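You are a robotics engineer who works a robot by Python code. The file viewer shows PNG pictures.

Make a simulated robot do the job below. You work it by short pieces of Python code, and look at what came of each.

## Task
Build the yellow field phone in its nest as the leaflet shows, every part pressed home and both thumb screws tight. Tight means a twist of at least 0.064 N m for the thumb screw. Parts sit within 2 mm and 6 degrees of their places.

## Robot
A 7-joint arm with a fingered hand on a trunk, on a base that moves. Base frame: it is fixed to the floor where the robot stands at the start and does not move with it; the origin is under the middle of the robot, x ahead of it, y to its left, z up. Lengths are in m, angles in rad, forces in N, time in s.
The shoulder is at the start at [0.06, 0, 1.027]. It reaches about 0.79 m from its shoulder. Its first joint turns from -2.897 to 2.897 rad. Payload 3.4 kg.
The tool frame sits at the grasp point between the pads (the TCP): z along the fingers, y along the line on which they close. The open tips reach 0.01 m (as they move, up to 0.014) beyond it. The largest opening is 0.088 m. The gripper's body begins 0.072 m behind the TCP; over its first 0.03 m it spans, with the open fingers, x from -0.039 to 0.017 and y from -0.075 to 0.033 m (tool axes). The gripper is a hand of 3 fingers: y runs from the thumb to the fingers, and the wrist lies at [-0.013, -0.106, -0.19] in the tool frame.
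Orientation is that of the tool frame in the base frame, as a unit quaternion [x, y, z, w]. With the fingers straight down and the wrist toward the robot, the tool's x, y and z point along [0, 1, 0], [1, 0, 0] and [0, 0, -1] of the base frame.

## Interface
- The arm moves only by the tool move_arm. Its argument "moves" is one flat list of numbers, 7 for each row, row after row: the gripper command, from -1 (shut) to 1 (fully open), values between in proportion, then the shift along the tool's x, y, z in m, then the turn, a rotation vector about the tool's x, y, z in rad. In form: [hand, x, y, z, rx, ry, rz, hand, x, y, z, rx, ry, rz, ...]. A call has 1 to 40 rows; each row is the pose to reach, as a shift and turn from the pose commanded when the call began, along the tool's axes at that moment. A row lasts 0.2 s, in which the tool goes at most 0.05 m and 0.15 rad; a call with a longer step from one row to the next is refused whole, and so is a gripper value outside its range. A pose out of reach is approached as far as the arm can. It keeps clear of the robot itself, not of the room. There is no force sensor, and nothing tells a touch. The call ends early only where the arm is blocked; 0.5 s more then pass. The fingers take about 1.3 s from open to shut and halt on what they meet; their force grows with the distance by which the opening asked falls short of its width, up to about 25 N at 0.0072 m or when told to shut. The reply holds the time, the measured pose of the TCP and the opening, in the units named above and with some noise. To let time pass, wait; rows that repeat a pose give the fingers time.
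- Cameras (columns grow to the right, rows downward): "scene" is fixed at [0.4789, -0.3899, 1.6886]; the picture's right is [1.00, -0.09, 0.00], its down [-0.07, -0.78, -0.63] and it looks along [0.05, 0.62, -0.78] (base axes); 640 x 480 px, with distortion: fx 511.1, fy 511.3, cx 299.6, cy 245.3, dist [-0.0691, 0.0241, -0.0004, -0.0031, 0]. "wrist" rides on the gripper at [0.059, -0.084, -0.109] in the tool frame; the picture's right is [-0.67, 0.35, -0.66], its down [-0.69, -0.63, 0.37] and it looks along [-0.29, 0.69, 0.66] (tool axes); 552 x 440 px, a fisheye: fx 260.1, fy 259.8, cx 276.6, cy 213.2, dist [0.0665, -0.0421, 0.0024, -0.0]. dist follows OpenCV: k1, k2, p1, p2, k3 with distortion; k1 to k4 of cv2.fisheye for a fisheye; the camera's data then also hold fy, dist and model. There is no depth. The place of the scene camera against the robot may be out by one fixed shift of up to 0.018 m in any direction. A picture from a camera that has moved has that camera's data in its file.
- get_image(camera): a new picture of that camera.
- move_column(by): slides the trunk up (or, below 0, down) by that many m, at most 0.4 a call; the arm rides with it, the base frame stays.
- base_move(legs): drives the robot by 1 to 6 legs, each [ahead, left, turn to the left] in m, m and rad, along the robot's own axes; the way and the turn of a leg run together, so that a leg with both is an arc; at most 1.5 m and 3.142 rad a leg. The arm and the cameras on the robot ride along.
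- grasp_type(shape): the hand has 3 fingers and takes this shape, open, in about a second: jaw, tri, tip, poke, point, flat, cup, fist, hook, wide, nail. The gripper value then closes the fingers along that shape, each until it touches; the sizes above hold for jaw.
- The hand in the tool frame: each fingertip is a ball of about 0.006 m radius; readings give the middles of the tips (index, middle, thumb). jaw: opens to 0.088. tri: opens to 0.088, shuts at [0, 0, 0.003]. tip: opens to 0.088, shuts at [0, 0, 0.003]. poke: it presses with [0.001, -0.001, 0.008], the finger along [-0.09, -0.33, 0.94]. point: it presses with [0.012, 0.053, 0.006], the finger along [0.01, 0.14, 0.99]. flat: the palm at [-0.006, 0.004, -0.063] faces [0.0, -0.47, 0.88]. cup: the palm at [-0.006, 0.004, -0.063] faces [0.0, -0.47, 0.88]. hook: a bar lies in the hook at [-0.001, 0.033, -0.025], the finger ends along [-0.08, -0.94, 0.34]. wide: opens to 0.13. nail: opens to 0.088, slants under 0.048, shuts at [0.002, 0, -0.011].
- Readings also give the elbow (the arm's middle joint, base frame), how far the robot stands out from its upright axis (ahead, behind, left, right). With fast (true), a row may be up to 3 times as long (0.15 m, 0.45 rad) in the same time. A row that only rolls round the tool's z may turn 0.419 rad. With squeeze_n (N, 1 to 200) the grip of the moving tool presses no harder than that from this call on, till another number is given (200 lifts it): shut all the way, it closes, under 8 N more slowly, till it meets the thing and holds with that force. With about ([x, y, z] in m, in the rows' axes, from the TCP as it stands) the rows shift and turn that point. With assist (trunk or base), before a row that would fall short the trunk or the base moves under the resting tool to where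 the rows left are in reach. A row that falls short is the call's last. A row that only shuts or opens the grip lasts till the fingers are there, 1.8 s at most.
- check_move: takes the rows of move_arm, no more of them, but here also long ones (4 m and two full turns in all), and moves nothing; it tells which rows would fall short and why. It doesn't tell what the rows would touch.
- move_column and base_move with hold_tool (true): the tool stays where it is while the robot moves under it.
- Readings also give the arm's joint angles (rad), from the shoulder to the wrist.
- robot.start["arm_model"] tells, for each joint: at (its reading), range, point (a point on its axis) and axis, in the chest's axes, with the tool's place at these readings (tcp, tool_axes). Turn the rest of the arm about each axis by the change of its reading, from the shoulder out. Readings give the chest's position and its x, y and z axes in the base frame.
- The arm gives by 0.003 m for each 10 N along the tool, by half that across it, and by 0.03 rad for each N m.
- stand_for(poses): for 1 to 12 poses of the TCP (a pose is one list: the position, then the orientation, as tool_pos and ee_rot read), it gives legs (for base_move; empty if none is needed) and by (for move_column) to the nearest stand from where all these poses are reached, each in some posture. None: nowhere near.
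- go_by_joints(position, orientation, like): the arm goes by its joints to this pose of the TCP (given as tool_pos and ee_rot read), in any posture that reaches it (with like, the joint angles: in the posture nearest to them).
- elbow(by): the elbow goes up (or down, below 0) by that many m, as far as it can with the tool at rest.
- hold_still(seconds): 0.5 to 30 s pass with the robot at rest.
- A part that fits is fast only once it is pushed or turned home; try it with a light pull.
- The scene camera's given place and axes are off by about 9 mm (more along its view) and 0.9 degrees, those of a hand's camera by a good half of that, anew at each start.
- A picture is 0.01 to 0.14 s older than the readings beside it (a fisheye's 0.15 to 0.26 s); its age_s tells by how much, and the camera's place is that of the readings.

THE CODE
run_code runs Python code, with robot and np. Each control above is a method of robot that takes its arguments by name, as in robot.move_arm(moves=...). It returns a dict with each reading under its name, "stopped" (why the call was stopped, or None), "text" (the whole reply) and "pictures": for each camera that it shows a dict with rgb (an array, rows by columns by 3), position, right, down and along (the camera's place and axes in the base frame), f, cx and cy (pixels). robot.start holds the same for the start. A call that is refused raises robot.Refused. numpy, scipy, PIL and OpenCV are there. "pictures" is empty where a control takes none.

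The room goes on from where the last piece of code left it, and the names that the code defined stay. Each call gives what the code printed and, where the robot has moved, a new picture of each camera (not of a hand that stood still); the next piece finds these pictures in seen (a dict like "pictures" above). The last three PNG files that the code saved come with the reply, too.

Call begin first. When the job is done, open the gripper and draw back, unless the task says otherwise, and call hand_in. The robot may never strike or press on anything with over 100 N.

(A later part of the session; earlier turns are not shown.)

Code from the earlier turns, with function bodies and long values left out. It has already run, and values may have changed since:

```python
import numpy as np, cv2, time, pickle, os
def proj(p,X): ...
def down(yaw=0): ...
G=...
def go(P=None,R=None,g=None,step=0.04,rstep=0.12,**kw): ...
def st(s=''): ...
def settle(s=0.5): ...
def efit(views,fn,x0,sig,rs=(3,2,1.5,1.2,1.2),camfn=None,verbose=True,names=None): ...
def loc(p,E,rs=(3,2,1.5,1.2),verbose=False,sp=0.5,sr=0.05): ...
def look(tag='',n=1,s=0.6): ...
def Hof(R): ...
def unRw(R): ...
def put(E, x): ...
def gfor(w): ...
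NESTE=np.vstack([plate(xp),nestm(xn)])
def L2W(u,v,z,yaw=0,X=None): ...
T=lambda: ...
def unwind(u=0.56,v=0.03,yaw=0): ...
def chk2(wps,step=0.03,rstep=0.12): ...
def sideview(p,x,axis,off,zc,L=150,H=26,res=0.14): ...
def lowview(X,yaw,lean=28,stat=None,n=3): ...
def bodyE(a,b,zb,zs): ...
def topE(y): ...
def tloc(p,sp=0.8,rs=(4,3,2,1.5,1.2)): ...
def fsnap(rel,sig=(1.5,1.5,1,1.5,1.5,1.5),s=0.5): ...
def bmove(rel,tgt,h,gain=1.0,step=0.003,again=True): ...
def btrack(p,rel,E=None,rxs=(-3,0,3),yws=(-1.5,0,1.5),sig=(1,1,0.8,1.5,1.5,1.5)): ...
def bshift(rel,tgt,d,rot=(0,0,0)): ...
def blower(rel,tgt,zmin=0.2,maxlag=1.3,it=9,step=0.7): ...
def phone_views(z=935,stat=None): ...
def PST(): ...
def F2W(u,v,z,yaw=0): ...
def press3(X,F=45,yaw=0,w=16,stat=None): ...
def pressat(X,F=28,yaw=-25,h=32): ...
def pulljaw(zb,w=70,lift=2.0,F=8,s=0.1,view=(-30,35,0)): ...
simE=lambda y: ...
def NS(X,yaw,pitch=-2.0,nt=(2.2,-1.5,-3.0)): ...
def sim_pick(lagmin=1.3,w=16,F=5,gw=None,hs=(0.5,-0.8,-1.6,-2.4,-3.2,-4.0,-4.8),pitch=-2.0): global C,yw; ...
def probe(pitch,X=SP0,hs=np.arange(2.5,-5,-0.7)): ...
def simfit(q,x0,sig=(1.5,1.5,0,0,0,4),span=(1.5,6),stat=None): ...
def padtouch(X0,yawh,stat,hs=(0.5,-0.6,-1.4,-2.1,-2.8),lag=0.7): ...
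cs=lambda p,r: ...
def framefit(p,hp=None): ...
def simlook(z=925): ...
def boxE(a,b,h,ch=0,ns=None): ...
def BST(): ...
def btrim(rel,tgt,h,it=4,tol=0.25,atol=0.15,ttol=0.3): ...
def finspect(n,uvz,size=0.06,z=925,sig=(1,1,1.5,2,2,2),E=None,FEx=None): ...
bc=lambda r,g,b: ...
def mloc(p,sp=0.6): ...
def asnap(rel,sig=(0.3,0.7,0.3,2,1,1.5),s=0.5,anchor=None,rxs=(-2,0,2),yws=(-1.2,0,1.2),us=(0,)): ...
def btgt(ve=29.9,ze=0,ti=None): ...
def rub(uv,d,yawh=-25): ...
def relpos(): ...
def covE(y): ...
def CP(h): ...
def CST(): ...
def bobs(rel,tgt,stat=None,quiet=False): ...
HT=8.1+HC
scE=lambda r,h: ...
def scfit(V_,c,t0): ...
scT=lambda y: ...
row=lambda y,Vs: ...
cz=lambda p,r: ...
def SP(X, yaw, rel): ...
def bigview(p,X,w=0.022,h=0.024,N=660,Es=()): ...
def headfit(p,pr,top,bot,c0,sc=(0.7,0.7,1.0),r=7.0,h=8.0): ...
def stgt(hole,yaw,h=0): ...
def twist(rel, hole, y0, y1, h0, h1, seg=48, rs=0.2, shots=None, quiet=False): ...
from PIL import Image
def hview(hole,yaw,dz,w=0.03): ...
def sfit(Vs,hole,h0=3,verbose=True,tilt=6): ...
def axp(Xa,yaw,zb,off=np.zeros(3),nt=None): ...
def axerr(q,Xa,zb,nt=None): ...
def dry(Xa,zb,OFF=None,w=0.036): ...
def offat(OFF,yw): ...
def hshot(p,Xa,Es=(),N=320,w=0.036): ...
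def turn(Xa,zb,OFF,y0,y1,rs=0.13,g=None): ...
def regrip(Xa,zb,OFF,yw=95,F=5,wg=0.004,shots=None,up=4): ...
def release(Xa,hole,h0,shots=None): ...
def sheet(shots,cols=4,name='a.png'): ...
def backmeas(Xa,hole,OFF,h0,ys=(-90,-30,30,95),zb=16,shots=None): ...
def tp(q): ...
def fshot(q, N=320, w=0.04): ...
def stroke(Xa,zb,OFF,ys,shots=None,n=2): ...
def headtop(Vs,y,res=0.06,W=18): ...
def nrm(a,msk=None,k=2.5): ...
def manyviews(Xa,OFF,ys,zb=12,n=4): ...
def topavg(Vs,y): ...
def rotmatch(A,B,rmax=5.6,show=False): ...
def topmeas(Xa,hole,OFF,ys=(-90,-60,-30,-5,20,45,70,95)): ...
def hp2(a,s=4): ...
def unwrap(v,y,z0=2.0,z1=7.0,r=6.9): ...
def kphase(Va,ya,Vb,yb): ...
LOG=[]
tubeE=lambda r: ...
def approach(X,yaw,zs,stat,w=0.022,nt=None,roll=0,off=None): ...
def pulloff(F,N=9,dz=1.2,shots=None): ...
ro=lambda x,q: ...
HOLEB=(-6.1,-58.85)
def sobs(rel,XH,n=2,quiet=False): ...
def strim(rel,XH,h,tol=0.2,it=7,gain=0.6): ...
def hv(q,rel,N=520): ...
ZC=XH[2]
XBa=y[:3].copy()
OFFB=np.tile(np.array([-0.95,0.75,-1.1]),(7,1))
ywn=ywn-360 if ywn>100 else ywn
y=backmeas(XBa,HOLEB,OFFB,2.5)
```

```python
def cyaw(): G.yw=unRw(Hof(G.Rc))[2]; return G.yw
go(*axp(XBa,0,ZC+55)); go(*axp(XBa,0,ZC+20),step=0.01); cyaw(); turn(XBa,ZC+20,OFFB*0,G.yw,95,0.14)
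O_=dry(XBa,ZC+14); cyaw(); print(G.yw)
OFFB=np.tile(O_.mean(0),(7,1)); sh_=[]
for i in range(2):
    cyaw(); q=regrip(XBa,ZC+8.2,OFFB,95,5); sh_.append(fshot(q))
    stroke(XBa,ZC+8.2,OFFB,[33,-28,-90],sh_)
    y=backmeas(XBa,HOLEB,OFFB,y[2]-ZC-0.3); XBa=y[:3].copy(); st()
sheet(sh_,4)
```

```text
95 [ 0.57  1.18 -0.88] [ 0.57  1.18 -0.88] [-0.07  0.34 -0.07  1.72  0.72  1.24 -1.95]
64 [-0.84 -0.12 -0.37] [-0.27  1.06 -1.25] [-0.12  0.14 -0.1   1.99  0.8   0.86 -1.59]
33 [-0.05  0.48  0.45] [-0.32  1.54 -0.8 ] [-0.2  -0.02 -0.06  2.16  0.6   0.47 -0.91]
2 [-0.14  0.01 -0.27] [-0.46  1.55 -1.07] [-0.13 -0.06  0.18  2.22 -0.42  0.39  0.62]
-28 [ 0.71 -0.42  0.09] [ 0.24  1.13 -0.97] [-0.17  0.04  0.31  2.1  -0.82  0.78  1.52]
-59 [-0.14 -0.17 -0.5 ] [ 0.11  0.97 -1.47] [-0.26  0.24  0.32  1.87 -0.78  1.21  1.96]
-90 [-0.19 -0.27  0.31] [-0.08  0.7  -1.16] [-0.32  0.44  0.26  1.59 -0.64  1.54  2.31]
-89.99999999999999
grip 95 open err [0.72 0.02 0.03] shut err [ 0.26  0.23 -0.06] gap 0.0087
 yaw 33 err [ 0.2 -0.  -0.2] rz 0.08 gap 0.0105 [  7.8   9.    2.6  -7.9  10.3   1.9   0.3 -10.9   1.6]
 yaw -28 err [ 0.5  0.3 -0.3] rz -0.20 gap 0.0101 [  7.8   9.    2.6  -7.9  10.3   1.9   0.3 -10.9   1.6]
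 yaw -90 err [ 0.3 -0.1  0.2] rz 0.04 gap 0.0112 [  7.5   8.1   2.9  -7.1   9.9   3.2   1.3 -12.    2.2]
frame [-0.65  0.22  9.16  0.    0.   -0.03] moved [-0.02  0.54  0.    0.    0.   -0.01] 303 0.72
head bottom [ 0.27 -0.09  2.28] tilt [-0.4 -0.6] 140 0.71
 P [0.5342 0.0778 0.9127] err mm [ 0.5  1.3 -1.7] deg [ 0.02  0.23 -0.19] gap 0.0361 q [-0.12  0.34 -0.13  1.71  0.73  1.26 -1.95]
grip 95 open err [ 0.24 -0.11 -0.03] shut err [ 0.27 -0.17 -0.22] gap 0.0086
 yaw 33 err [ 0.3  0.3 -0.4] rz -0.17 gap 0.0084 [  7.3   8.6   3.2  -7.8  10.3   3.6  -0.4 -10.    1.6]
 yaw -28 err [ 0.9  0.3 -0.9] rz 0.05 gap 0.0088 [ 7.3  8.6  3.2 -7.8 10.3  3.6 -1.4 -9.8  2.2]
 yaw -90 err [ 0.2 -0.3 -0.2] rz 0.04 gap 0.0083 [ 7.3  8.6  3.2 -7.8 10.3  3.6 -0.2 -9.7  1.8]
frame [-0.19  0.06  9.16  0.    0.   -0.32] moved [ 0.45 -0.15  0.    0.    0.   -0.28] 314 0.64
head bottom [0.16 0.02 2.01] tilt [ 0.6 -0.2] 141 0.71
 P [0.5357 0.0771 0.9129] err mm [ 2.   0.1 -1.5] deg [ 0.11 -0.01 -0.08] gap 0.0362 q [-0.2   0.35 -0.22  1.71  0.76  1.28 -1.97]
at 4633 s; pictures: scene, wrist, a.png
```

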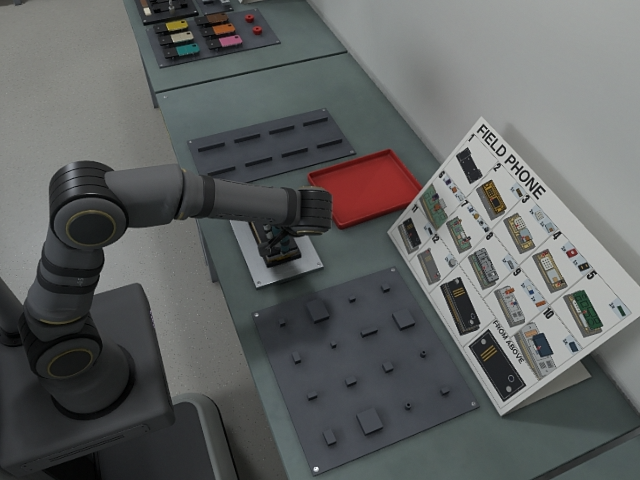

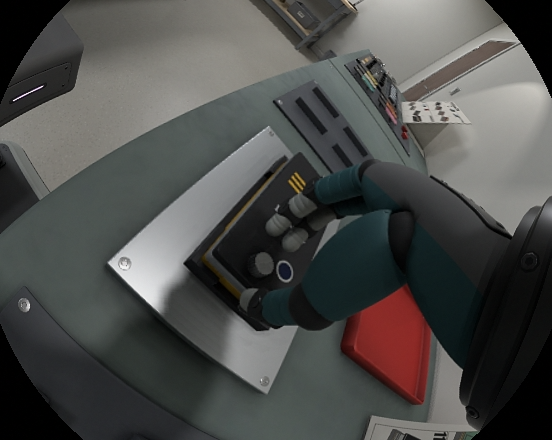

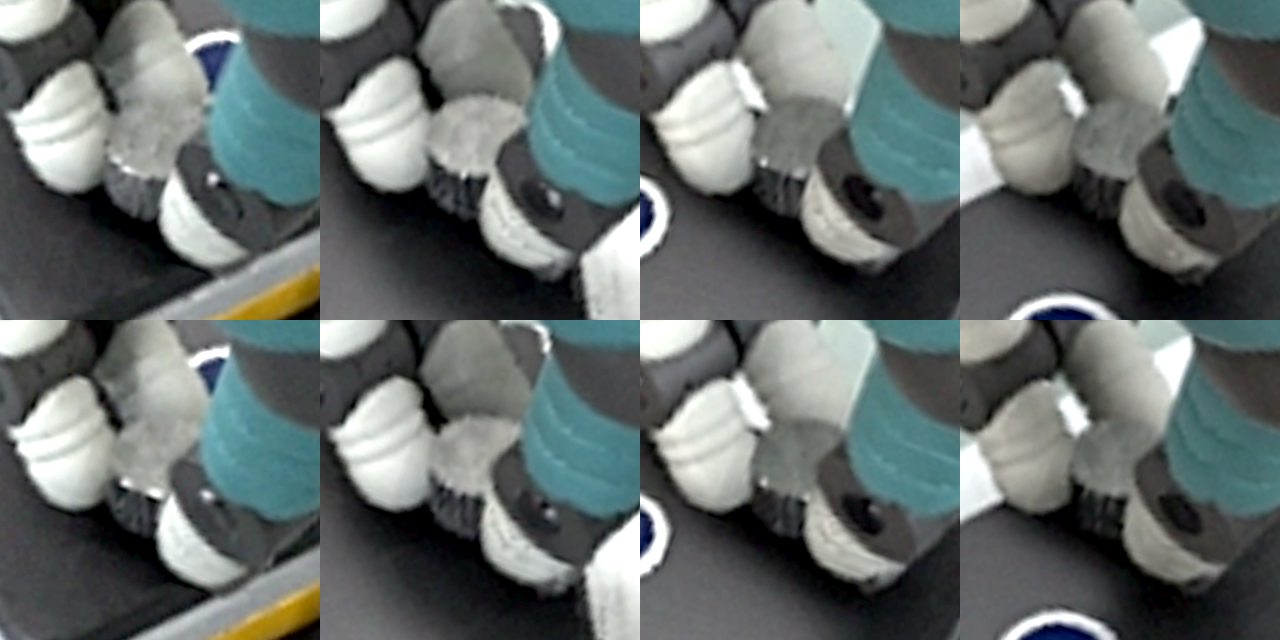

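```python
sh_=[]
for i in range(3):
    cyaw(); q=regrip(XBa,ZC+8.1,OFFB,95,5); sh_.append(fshot(q))
    stroke(XBa,ZC+8.1,OFFB,[33,-28,-90],sh_)
    y=backmeas(XBa,HOLEB,OFFB,y[2]-ZC-0.3); XBa=y[:3].copy(); st()
sheet(sh_,4)
```

```text
grip 95 open err [ 0.41  0.23 -0.28] shut err [ 0.71  0.28 -0.06] gap 0.0078
 yaw 33 err [0.4 0.2 0. ] rz -0.17 gap 0.0087 [  8.5   7.7   4.1  -7.4   9.5   3.4   0.2 -12.4   2.8]
 yaw -28 err [ 0.8 -0.  -0.1] rz 0.12 gap 0.0074 [  8.2   7.6   2.7  -7.3  10.2   2.8   0.2 -11.3   1.9]
 yaw -90 err [ 0.7 -0.9 -0.2] rz -0.30 gap 0.0075 [  6.7   8.    3.1  -8.3   9.    3.9   0.2 -11.3   1.9]
frame [-0.6   0.04  9.16  0.    0.    0.01] moved [-0.41 -0.02  0.    0.    0.    0.32] 304 0.59
head bottom [ 0.26 -0.01  1.55] tilt [-0.2 -0.2] 141 0.68
 P [0.5346 0.0775 0.9118] err mm [ 0.9  0.5 -2.6] deg [ 0.    0.   -0.19] gap 0.0369 q [-0.26  0.35 -0.3   1.71  0.78  1.29 -1.98]
grip 95 open err [ 1.06 -0.01 -0.03] shut err [ 0.46  0.39 -0.  ] gap 0.0072
 yaw 33 err [ 1.  -0.1  0.1] rz 0.08 gap 0.0064 [  6.5   8.3   3.7  -6.9   9.3   4.    1.1 -11.3   3. ]
 yaw -28 err [ 0.7 -0.7 -0.2] rz -0.20 gap 0.0078 [  6.5   8.3   3.7  -7.6   7.8   3.6   1.1 -11.3   3. ]
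 yaw -90 err [ 0.7 -0.5  0.1] rz -0.19 gap 0.0065 [ 8.1  7.8  3.8 -7.9  9.1  3.   0.4 -9.6  2. ]
frame [-0.08 -0.02  9.16  0.    0.    0.18] moved [ 0.52 -0.06  0.    0.    0.    0.17] 315 0.64
head bottom [0.29 0.04 1.21] tilt [ 0.4 -0. ] 141 0.68
 P [0.5346 0.0777 0.9142] err mm [ 0.8  0.8 -0.2] deg [ 0.09 -0.24 -0.19] gap 0.0367 q [-0.33  0.36 -0.38  1.71  0.81  1.3  -2.  ]
grip 95 open err [ 0.81 -0.53 -0.58] shut err [ 0.62 -0.25 -0.16] gap 0.0088
 yaw 33 err [ 0.9 -0.1  0.3] rz -0.17 gap 0.0097 [  6.6   9.    2.5  -7.9   9.2   2.7  -0.1 -10.1   1.8]
 yaw -28 err [ 0.7 -0.9 -0.6] rz -0.04 gap 0.0091 [  6.6   9.    2.5  -7.9   9.2   2.7   0.3 -10.5   1.6]
 yaw -90 err [ 0.3 -1.2  0.1] rz -0.30 gap 0.0087 [  6.6   9.    2.5  -7.5   9.7   4.4   1.5 -11.7   1.7]
frame [ 0.18 -0.05  9.16  0.    0.   -0.02] moved [ 0.26 -0.03  0.    0.    0.   -0.19] 346 0.53
head bottom [0.18 0.18 0.83] tilt [1.3 0.5] 141 0.62
 P [0.5347 0.0765 0.9133] err mm [ 0.3 -0.5 -1.1] deg [ 0.11 -0.01  0.03] gap 0.0355 q [-0.38  0.37 -0.44  1.7   0.83  1.32 -2.01]
at 4721 s; pictures: scene, wrist, a.png
```

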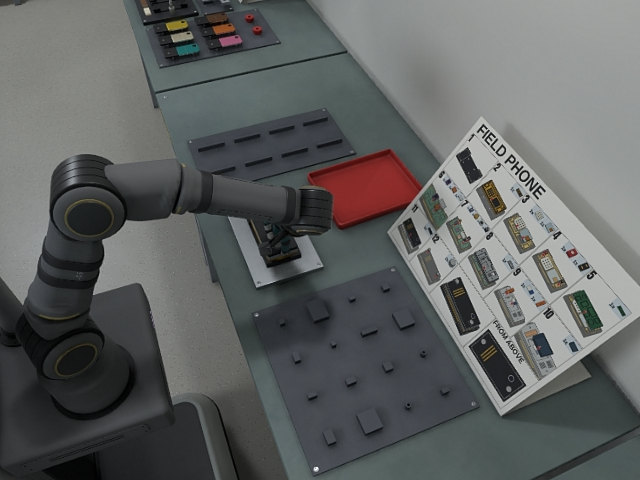

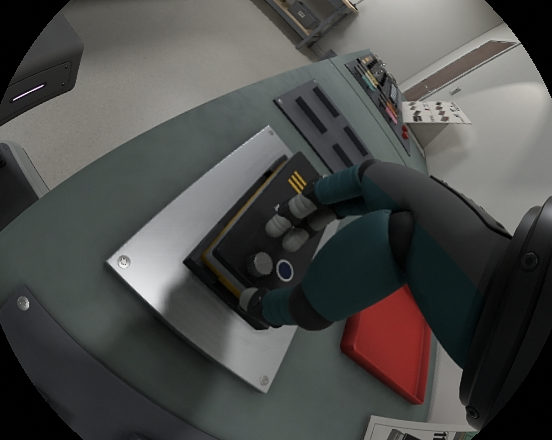

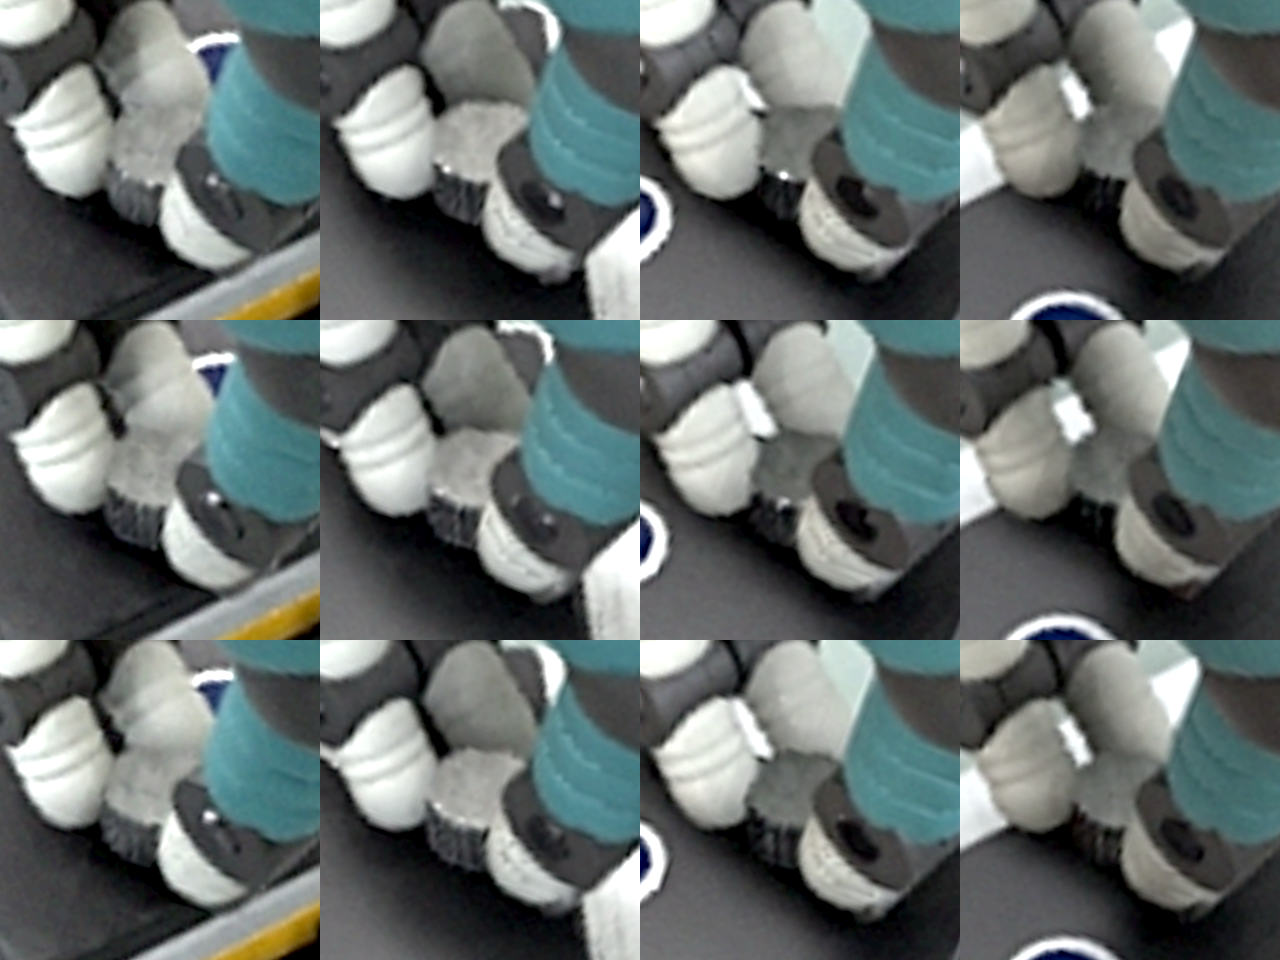

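```python
OFFB=OFFB+[0.6,-0.5,0]; XBa[:2]-=[0.3,0]; sh_=[]
for i in range(3):
    cyaw(); q=regrip(XBa,ZC+7.8,OFFB,95,5,wg=0.002); sh_.append(fshot(q))
    stroke(XBa,ZC+7.8,OFFB,[33,-28,-90],sh_)
    y=backmeas(XBa,HOLEB,OFFB,max(y[2]-ZC-0.3,0)); XBa=y[:3].copy(); st()
sheet(sh_,4)
```

```text
grip 95 open err [ 0.39 -0.02 -0.16] shut err [ 0.38  0.08 -0.05] gap 0.0081
 yaw 33 err [ 0.8  0.  -0.4] rz -0.03 gap 0.0087 [  7.1   9.8   3.2  -7.5   9.5   3.5  -0.6 -11.1   2.2]
 yaw -28 err [ 0.3 -0.3 -0.2] rz -0.20 gap 0.0077 [ 8.9  8.6  3.2 -7.3 10.5  3.3 -0.4 -9.4  1.1]
 yaw -90 err [ 0.  -0.3  0.1] rz 0.04 gap 0.0098 [ 7.3  9.9  3.3 -6.6 10.2  2.8 -0.4 -9.4  1.1]
frame [ 0.1  -0.    9.16  0.    0.   -0.16] moved [-0.08  0.05  0.    0.    0.   -0.14] 300 0.68
head bottom [ 0.19 -0.09  0.65] tilt [0.2 0.2] 140 0.72
 P [0.5348 0.0778 0.912 ] err mm [ 1.3  0.2 -2.4] deg [-0.1   0.12 -0.08] gap 0.0359 q [-0.45  0.38 -0.52  1.71  0.86  1.33 -2.02]
grip 95 open err [0.14 0.67 0.2 ] shut err [0.11 0.62 0.42] gap 0.0055
 yaw 33 err [0.6 0.2 0.2] rz -0.03 gap 0.0074 [  7.7   8.2   3.5  -7.4   8.8   2.4   1.  -10.9   2.3]
 yaw -28 err [0.5 0.1 0.3] rz 0.12 gap 0.0065 [  7.    8.7   2.7  -7.5   8.6   3.8  -0.5 -11.3   2.2]
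 yaw -90 err [ 0.4 -0.3  0.2] rz 0.04 gap 0.0076 [ 7.9  7.8  2.8 -7.9 10.   3.4  0.8 -9.9  1.8]
frame [-0.03  0.08  9.16  0.    0.   -0.21] moved [-0.13  0.09  0.    0.    0.   -0.05] 303 0.68
head bottom [0.06 0.01 0.31] tilt [0.5 0.9] 139 0.64
 P [0.5345 0.0775 0.9133] err mm [ 0.9  0.2 -1.1] deg [-0.12 -0.1  -0.42] gap 0.0369 q [-0.49  0.39 -0.57  1.71  0.88  1.34 -2.03]
grip 95 open err [ 0.88 -0.3   0.43] shut err [0.58 0.27 0.33] gap 0.0078
 yaw 33 err [ 0.8 -0.2  0.3] rz 0.19 gap 0.0079 [  8.1   9.    3.7  -7.    9.8   3.3   0.7 -10.9   1.9]
 yaw -28 err [0.6 0.8 0.3] rz 0.12 gap 0.0077 [ 7.   7.7  3.6 -7.5  9.2  3.2  1.  -9.9  1.8]
 yaw -90 err [0.4 0.3 0.3] rz 0.04 gap 0.0083 [ 8.6  9.   3.5 -7.9 10.3  4.   0.4 -9.7  1.7]
frame [-0.58 -0.52  9.16  0.    0.   -0.02] moved [-0.55 -0.61  0.    0.    0.    0.19] 330 0.59
head bottom [ 0.13 -0.17  0.11] tilt [-0.4  0.3] 137 0.7
 P [0.5351 0.0786 0.9129] err mm [ 1.9  1.1 -1.5] deg [ 0.34 -0.03 -0.42] gap 0.0361 q [-0.56  0.41 -0.66  1.71  0.92  1.37 -2.05]
at 4808 s; pictures: scene, wrist, a.png
```

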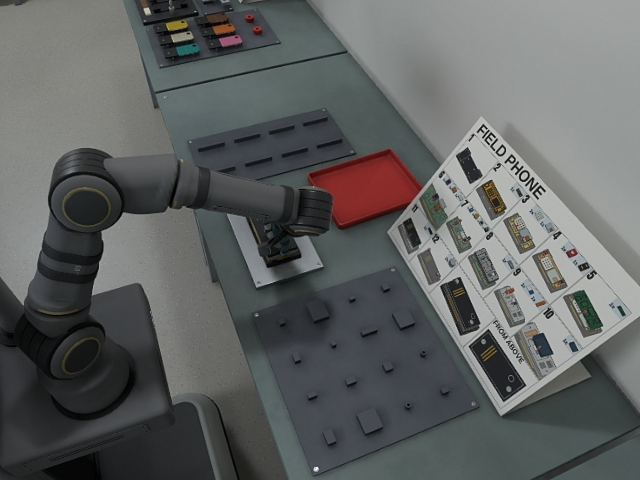

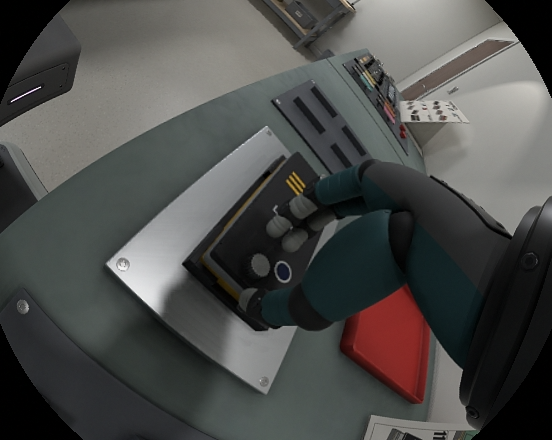

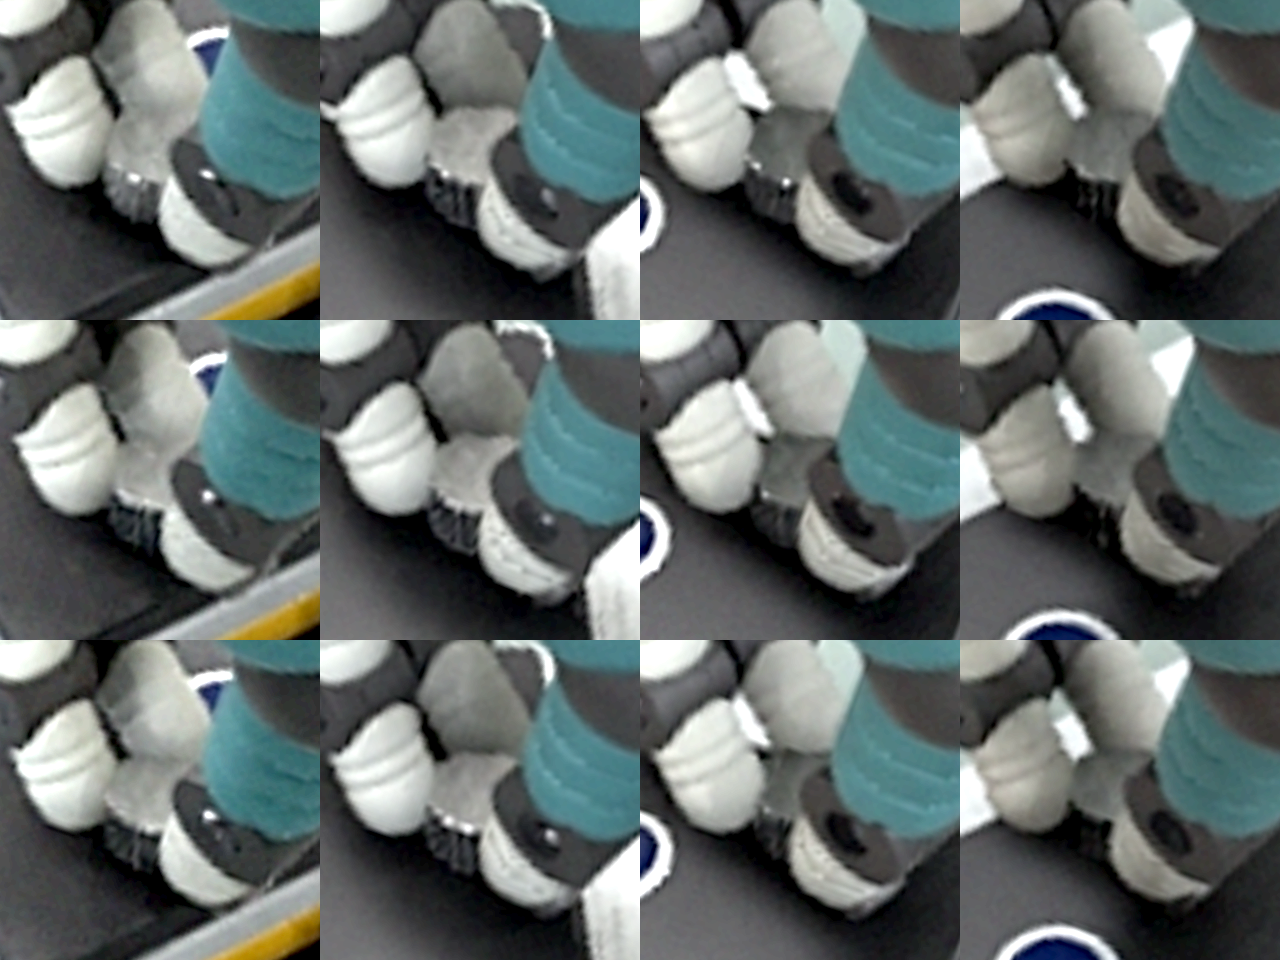

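```python
sh_=[]
cyaw(); q=regrip(XBa,ZC+7.7,OFFB,95,5,wg=0.002); sh_.append(fshot(q))
stroke(XBa,ZC+7.7,OFFB,[70,45,20,-5,-30,-60,-90],sh_); sheet(sh_,4)
yb0,TB0=topmeas(XBa,HOLEB,OFFB); MB0=G.Vs; XBa=yb0[:3].copy(); st()
```

```text
grip 95 open err [0.19 0.1  0.04] shut err [0.32 0.56 0.01] gap 0.0091
 yaw 70 err [0.4 0.1 0.1] rz -0.40 gap 0.0077 [ 7.   9.7  2.8 -7.8  9.9  2.9  0.4 -9.9  2. ]
 yaw 45 err [ 0.7  0.5 -0.4] rz -0.13 gap 0.0089 [  7.    9.7   2.8  -7.8   9.9   2.9  -1.6 -10.2   2. ]
 yaw 20 err [ 0.6  0.7 -0. ] rz -0.21 gap 0.0085 [  7.    8.4   3.6  -6.6  10.7   3.2  -1.6 -10.2   2. ]
 yaw -5 err [1.3 0.9 0.5] rz -0.15 gap 0.0055 [  7.9   8.1   4.1  -7.3   9.8   4.3   0.8 -10.8   2.8]
 yaw -30 err [ 0.3 -0.6  0.1] rz 0.08 gap 0.0081 [  8.1   9.4   4.6  -8.2   8.6   2.    0.6 -11.5   2.2]
 yaw -60 err [ 0.1 -0.2  0.2] rz -0.16 gap 0.0085 [  7.1   8.9   3.3  -6.   10.5   2.3   0.6 -11.5   2.2]
 yaw -90 err [ 0.  -0.6  0.1] rz 0.04 gap 0.0101 [  8.3   9.4   2.1  -6.   10.5   2.3  -0.5 -10.4   3.2]
frame [-0.43 -0.25  9.16  0.    0.   -0.21] moved [ 0.15  0.27  0.    0.    0.   -0.19]
head bottom [ 0.19 -0.13  0.23] tilt [0.  0.2] 278 0.69
 P [0.5331 0.0771 0.9093] err mm [ 0.1  0.4 -1.1] deg [ 0.03  0.34 -0.31] gap 0.0395 q [-0.6   0.43 -0.72  1.71  0.94  1.38 -2.07]
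at 4853 s; pictures: scene, wrist, a.png
```

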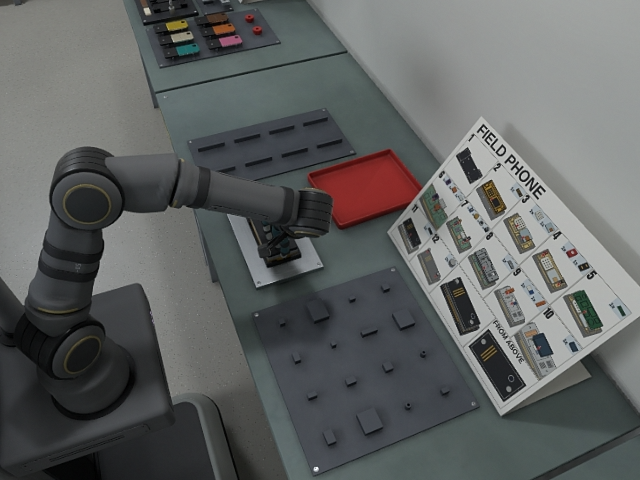

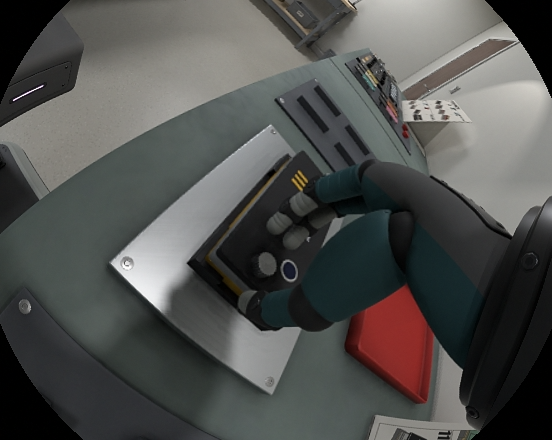

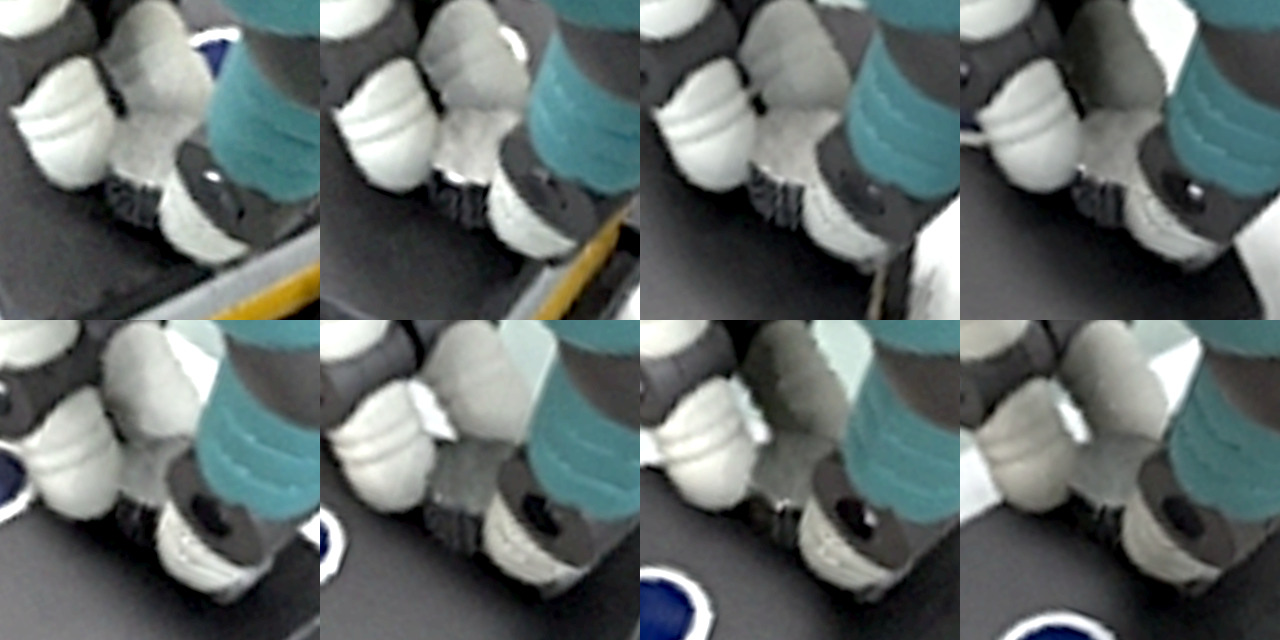

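```python
sh_=[]
cyaw(); q=regrip(XBa,ZC+7.3,OFFB,90,10,wg=0.0); sh_.append(fshot(q)); print(tp(q))
stroke(XBa,ZC+7.3,OFFB,[80,70,60,50,40,28,15],sh_); sheet(sh_,4)
go(g=gfor(0.036)); cyaw()
yb1,TB1=topmeas(XBa,HOLEB,OFFB); MB1=G.Vs; XBa=yb1[:3].copy(); st()
kphase(MB0,yb0,MB1,yb1); rotmatch(TB0,TB1,4.8,show=True)
```

```text
grip 90 open err [ 0.31 -0.88  0.47] shut err [ 0.15 -0.63  0.47] gap 0.0063
[ 6.5  8.7  2.7 -8.  10.1  3.1 -0.7 -8.5  1.6]
 yaw 80 err [ 0.3 -0.1  0.5] rz -0.20 gap 0.0051 [ 7.1  8.6  3.  -8.  10.1  3.1 -0.7 -8.9  2.8]
 yaw 70 err [ 0.2 -0.4  0.6] rz -0.17 gap 0.0044 [ 8.   8.6  2.6 -7.1 10.4  3.8 -0.4 -8.5  3. ]
 yaw 60 err [0.5 0.1 0.5] rz 0.05 gap 0.0048 [ 7.9  8.4  3.6 -7.  11.2  4.3 -0.2 -8.6  3. ]
 yaw 50 err [-0.4  1.2  0.1] rz -0.05 gap 0.0050 [ 7.3  5.8  2.5 -8.4 10.3  3.9  4.1 -6.4  1.5]
 yaw 40 err [-0.4  2.2  0.4] rz 0.11 gap 0.0055 [ 7.3  5.8  2.5 -8.4 10.3  3.9  0.9 -9.3  2.5]
 yaw 28 err [-0.6  2.1  0.3] rz -0.01 gap 0.0060 [ 7.3  5.8  2.5 -6.3 12.   2.8 -0.4 -9.1  3. ]
 yaw 15 err [-0.1  1.6  0.6] rz -0.03 gap 0.0058 [ 7.2  6.3  3.5 -9.3 10.3  3.  -0.9 -8.5  2.1]
frame [ 0.12 -0.32  9.16  0.    0.   -0.03] moved [ 0.55 -0.07  0.    0.    0.    0.18]
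head bottom [ 0.24 -0.12  0.04] tilt [0.1 0.3] 274 0.67
 P [0.5334 0.0779 0.9088] err mm [ 0.4  0.8 -1.6] deg [-0.12 -0.1  -0.08] gap 0.0393 q [-0.62  0.44 -0.74  1.72  0.95  1.38 -2.08]
knurl turn (ccw+, mod 15): -6.7 [-4.3 -6.2 -7.1 -6.1 -6.4  7.1  7.3  3.6]
rot (ccw+): [(np.float64(4.0), np.float64(0.56)), (np.float64(-73.0), np.float64(0.04)), (np.float64(128.0), np.float64(-0.06)), (np.float64(-152.0), np.float64(-0.33))]
at 4902 s; pictures: scene, wrist, a.png, b.png
```

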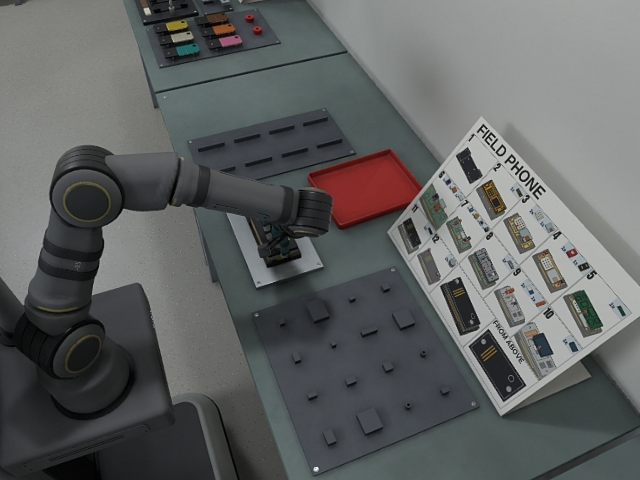

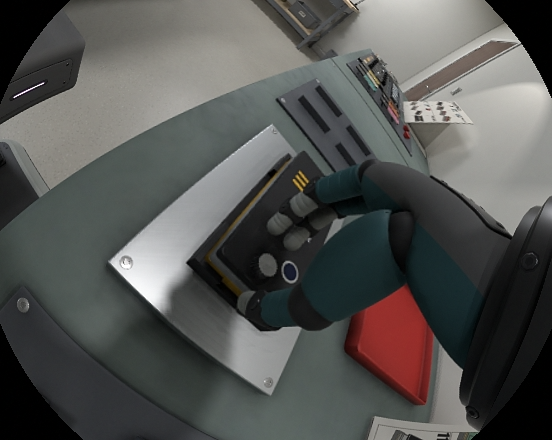

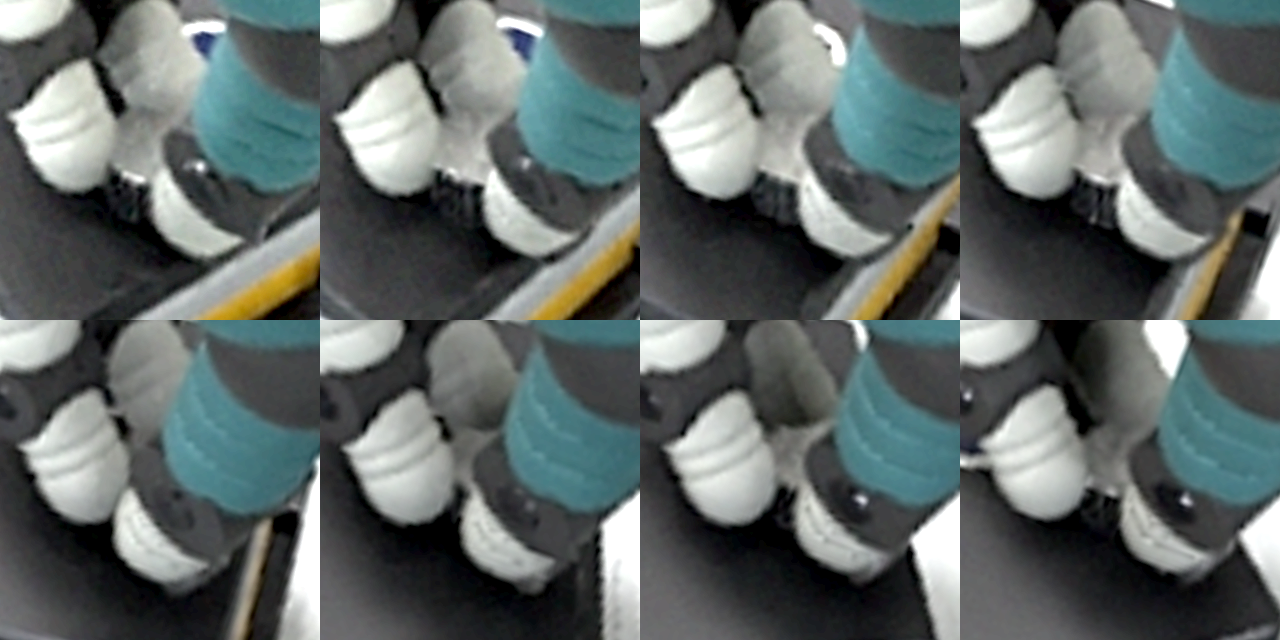

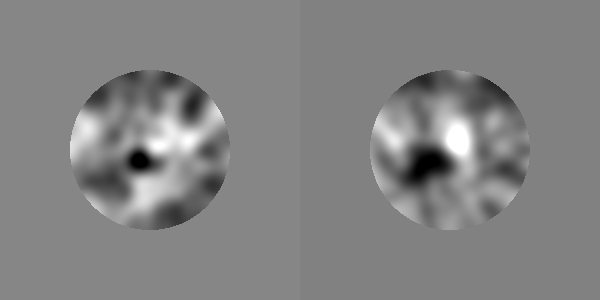

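```python
def tighten(Xa,hole,OFF,F,ys,zb,Vprev,yprev):
    sh=[]; cyaw(); q=regrip(Xa,ZC+zb,OFF,ys[0],F,wg=0.0,up=6); sh.append(fshot(q)); print(tp(q))
    stroke(Xa,ZC+zb,OFF,ys[1:],sh); sheet(sh,3)
    go(g=gfor(0.024)); go(G.Pc+[0,0,0.004],step=0.004); cyaw()
    y,T=topmeas(Xa,hole,OFF); V=G.Vs; kphase(Vprev,yprev,V,y); st(); return V,y
MB2,yb2=tighten(XBa,HOLEB,OFFB,15,[20,10,0,-10,-22,-35],6.7,MB1,yb1); XBa=yb2[:3].copy()
```

```text
grip 20 open err [ 0.98 -0.14  1.52] shut err [ 1.33 -1.03  1.01] gap 0.0048
[  8.1   8.4   3.4  -6.5   8.1   3.   -1.  -10.7   1.7]
 yaw 10 err [ 0.5 -0.6  0.9] rz -0.12 gap 0.0044 [  8.7   7.4   3.3  -6.5   7.2   4.1  -0.7 -10.1   3. ]
 yaw 0 err [ 0.4 -0.6  1.3] rz -0.01 gap 0.0031 [ 7.6  7.2  3.6 -9.4  6.3  3.1 -2.1 -9.5  2.1]
 yaw -10 err [ 0.8 -1.8  1.2] rz 0.05 gap 0.0026 [ 7.   8.3  3.4 -6.8  6.6  3.2 -2.3 -9.8  1.8]
 yaw -22 err [ 0.7 -1.9  0.9] rz 0.14 gap 0.0035 [  6.1   7.5   3.6  -7.3   7.4   4.5  -1.9 -10.5   2.8]
 yaw -35 err [ 0.2 -2.2  0.6] rz -0.08 gap 0.0038 [ 7.4  8.5  3.2 -8.   4.2  2.6 -1.9 -9.9  1.6]
frame [-0.22 -0.2   9.16  0.    0.    0.28] moved [-0.34  0.12  0.    0.    0.    0.31]
head bottom [ 0.22 -0.12  0.1 ] tilt [0.1 0.3] 267 0.66
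knurl turn (ccw+, mod 15): 4.5 [ 5.   4.   4.9  4.7  4.4  5.3  1.7 -6.3]
 P [0.5363 0.076  0.9092] err mm [ 2.5 -1.  -1.2] deg [-0.1   0.12 -0.08] gap 0.0382 q [-0.65  0.46 -0.79  1.7   0.97  1.41 -2.09]
at 4946 s; pictures: scene, wrist, a.png
```

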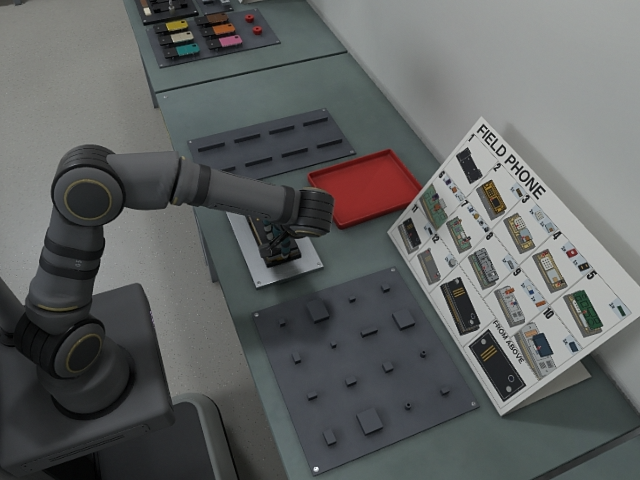

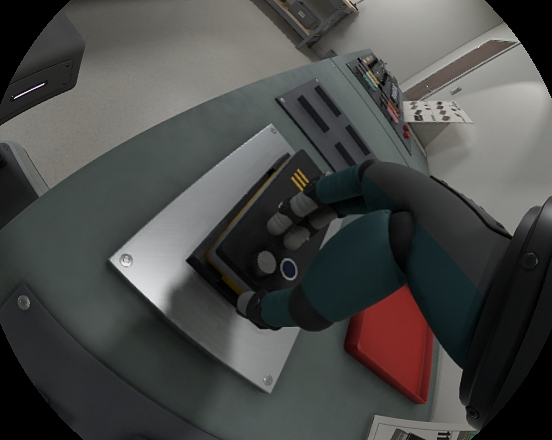

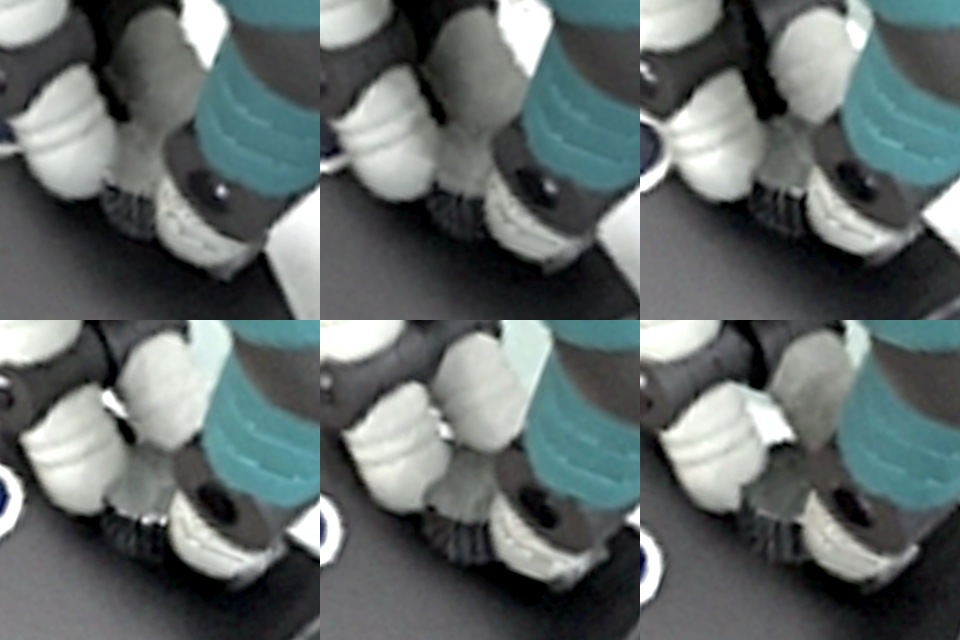

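```python
def tighten(Xa,hole,OFF,F,ys,zb,Vprev,yprev):
    sh=[]; cyaw(); OFF=OFF.copy(); yw=ys[0]
    go(*axp(Xa,G.yw,ZC+14,offat(OFF,G.yw)),gfor(0.036),step=0.01); turn(Xa,ZC+14,OFF,G.yw,yw,0.14)
    for k,z in enumerate((10,8.6,8.6,8.6,8.6)):
        go(*axp(Xa,yw,ZC+z,offat(OFF,yw)),gfor(0.02),step=0.004); settle(0.5); q=loc(look(n=2),PST()); e=axerr(q,Xa,ZC+z); print(' centre',e.round(2))
        if k and np.abs(e[:2]).max()<0.3: break
        OFF=OFF+np.r_[0.7*e[:2],0]
    q=regrip(Xa,ZC+zb,OFF,yw,F,wg=0.0); sh.append(fshot(q)); print(tp(q))
    stroke(Xa,ZC+zb,OFF,ys[1:],sh); sheet(sh,3)
    go(g=gfor(0.024)); go(G.Pc+[0,0,0.004],step=0.004); cyaw()
    y,T=topmeas(Xa,hole,OFF); V=G.Vs; kphase(Vprev,yprev,V,y); st(); return V,y
MB3,yb3=tighten(XBa,HOLEB,OFFB,20,[15,5,-5,-15,-25,-37],6.3,MB2,yb2); XBa=yb3[:3].copy()
```

```text
centre [ 0.91 -1.26  0.55]
 centre [ 0.14 -0.31 -0.1 ]
 centre [ 0.14 -0.32 -0.09]
 centre [ 0.14 -0.33 -0.09]
 centre [ 0.14 -0.32 -0.1 ]
grip 15 open err [-0.04  0.24  1.13] shut err [-0.54  1.69  1.25] gap 0.0060
[ 5.5  6.6  2.3 -9.3  9.1  2.2  0.1 -8.9  1.5]
 yaw 5 err [-0.   1.7  1.3] rz -0.02 gap 0.0050 [ 6.1  6.   2.9 -6.9  9.7  2.9 -2.3 -9.9  2.2]
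 yaw -5 err [-0.2 -0.8  1.3] rz 0.01 gap 0.0052 [ 7.4  7.6  2.7 -8.8  6.7  2.8 -1.4 -9.3  2.1]
 yaw -15 err [0.  0.3 1.5] rz 0.11 gap 0.0051 [ 6.7  7.6  2.8 -9.   8.   2.3 -3.7 -9.   1.5]
 yaw -25 err [0.7 0.6 1.2] rz 0.06 gap 0.0050 [ 5.9  7.2  3.3 -8.4  8.3  2.7 -1.8 -9.1  1.5]
 yaw -37 err [ 3.2 -1.4  1.8] rz -0.21 gap 0.0036 [ 6.9  6.2  2.7 -6.1  6.4  1.6  9.9  1.1 -1.6]
frame [-0.61 -0.29  9.16  0.    0.   -0.03] moved [-0.39 -0.09  0.    0.    0.   -0.31]
head bottom [ 0.18 -0.16  0.19] tilt [-0.   0.2] 273 0.69
knurl turn (ccw+, mod 15): 0.1 [-0.8  0.3 -1.1 -2.6  0.7  0.4  3.5 -4.1]
 P [0.5343 0.0785 0.9089] err mm [ 1.5 -0.4 -1.5] deg [ 0.03  0.34 -0.31] gap 0.0387 q [-0.69  0.47 -0.84  1.71  0.99  1.42 -2.09]
at 4996 s; pictures: scene, wrist, a.png
```

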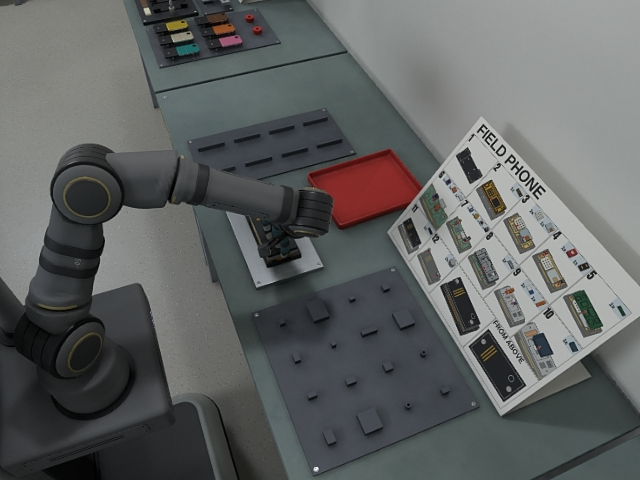

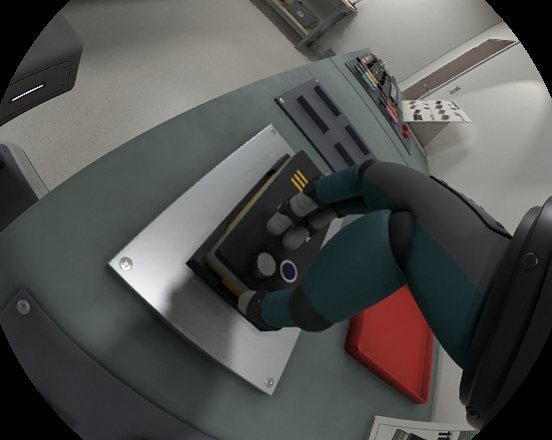

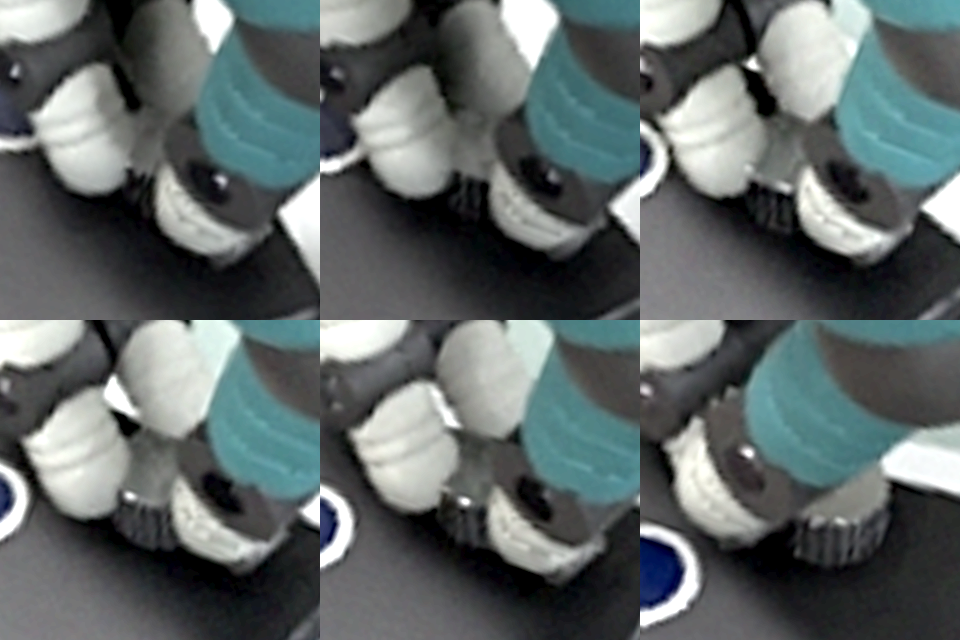

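```python
print([round(l[0]) for l in LOG][-24:], len(LOG))
def strip(q,hole,dc=(0.2,-0.1),a0=None,z0=0.5,z1=8.5,ppd=4,span=360):
    v=loc(q,NESTE); x=efit([v],lambda x:put(G.FE,x),G.XF,[0.8,0.8,0,0,0,0.6],verbose=False)
    c=L2W(hole[0]+dc[0],hole[1]+dc[1],HT,0,x)[:3]; an=np.radians(a0+np.arange(0,span,1/ppd)+x[5]); zs=np.linspace(z1,z0,64); r=6.9
    X=np.stack([c[0]+r*np.cos(an)[None]+0*zs[:,None],c[1]+r*np.sin(an)[None]+0*zs[:,None],c[2]+zs[:,None]+0*an[None]],-1)/1000
    uv_=proj(v,X.reshape(-1,3)).reshape(64,-1,2).astype(np.float32); im=v['rgb'].astype(np.float32).mean(2)
    s=cv2.remap(im,np.ascontiguousarray(uv_[...,0]),np.ascontiguousarray(uv_[...,1]),cv2.INTER_CUBIC); s=np.log(np.maximum(s,3))
    d=v['position']*1000-c; ac=np.degrees(np.arctan2(d[1],d[0])); w=np.cos(an-np.radians(ac))>0.3
    s=s-cv2.GaussianBlur(s,(0,0),sigmaX=7*ppd,sigmaY=4); s=cv2.GaussianBlur(s,(0,0),sigmaX=1,sigmaY=5)
    return np.clip(128+s*450,0,255).astype(np.uint8)*w[None].astype(np.uint8),ac
def strips(qs,hole,a0,span=200):
    out=[]
    for nm_,q in qs:
        s,ac=strip(q,hole,a0=a0,span=span,ppd=6); s=np.ascontiguousarray(np.dstack([s]*3)); cv2.putText(s,nm_,(4,20),0,0.6,(255,255,0))
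        for a_ in range(0,span,15): cv2.line(s,(a_*6,0),(a_*6,8),(255,0,255))
        out.append(s); out.append(np.zeros((3,s.shape[1],3),np.uint8))
    Image.fromarray(np.vstack(out)).save('a.png')
L3=LOG[-5:]; L2_=LOG[-10:-5]
strips([('before 15N',MB1[3])]+[('15N %d'%l[0],l[1]) for l in L2_]+[('after',MB2[2]),('after',MB2[3]),('after',MB2[4])]+[('20N %d'%l[0],l[1]) for l in L3]+[('after',MB3[2]),('after',MB3[3])],HOLEB,40)
```

```text
[70, 45, 20, -5, -30, -60, -90, 80, 70, 60, 50, 40, 28, 15, 10, 0, -10, -22, -35, 5, -5, -15, -25, -37] 59
at 4996 s; pictures: a.png
```

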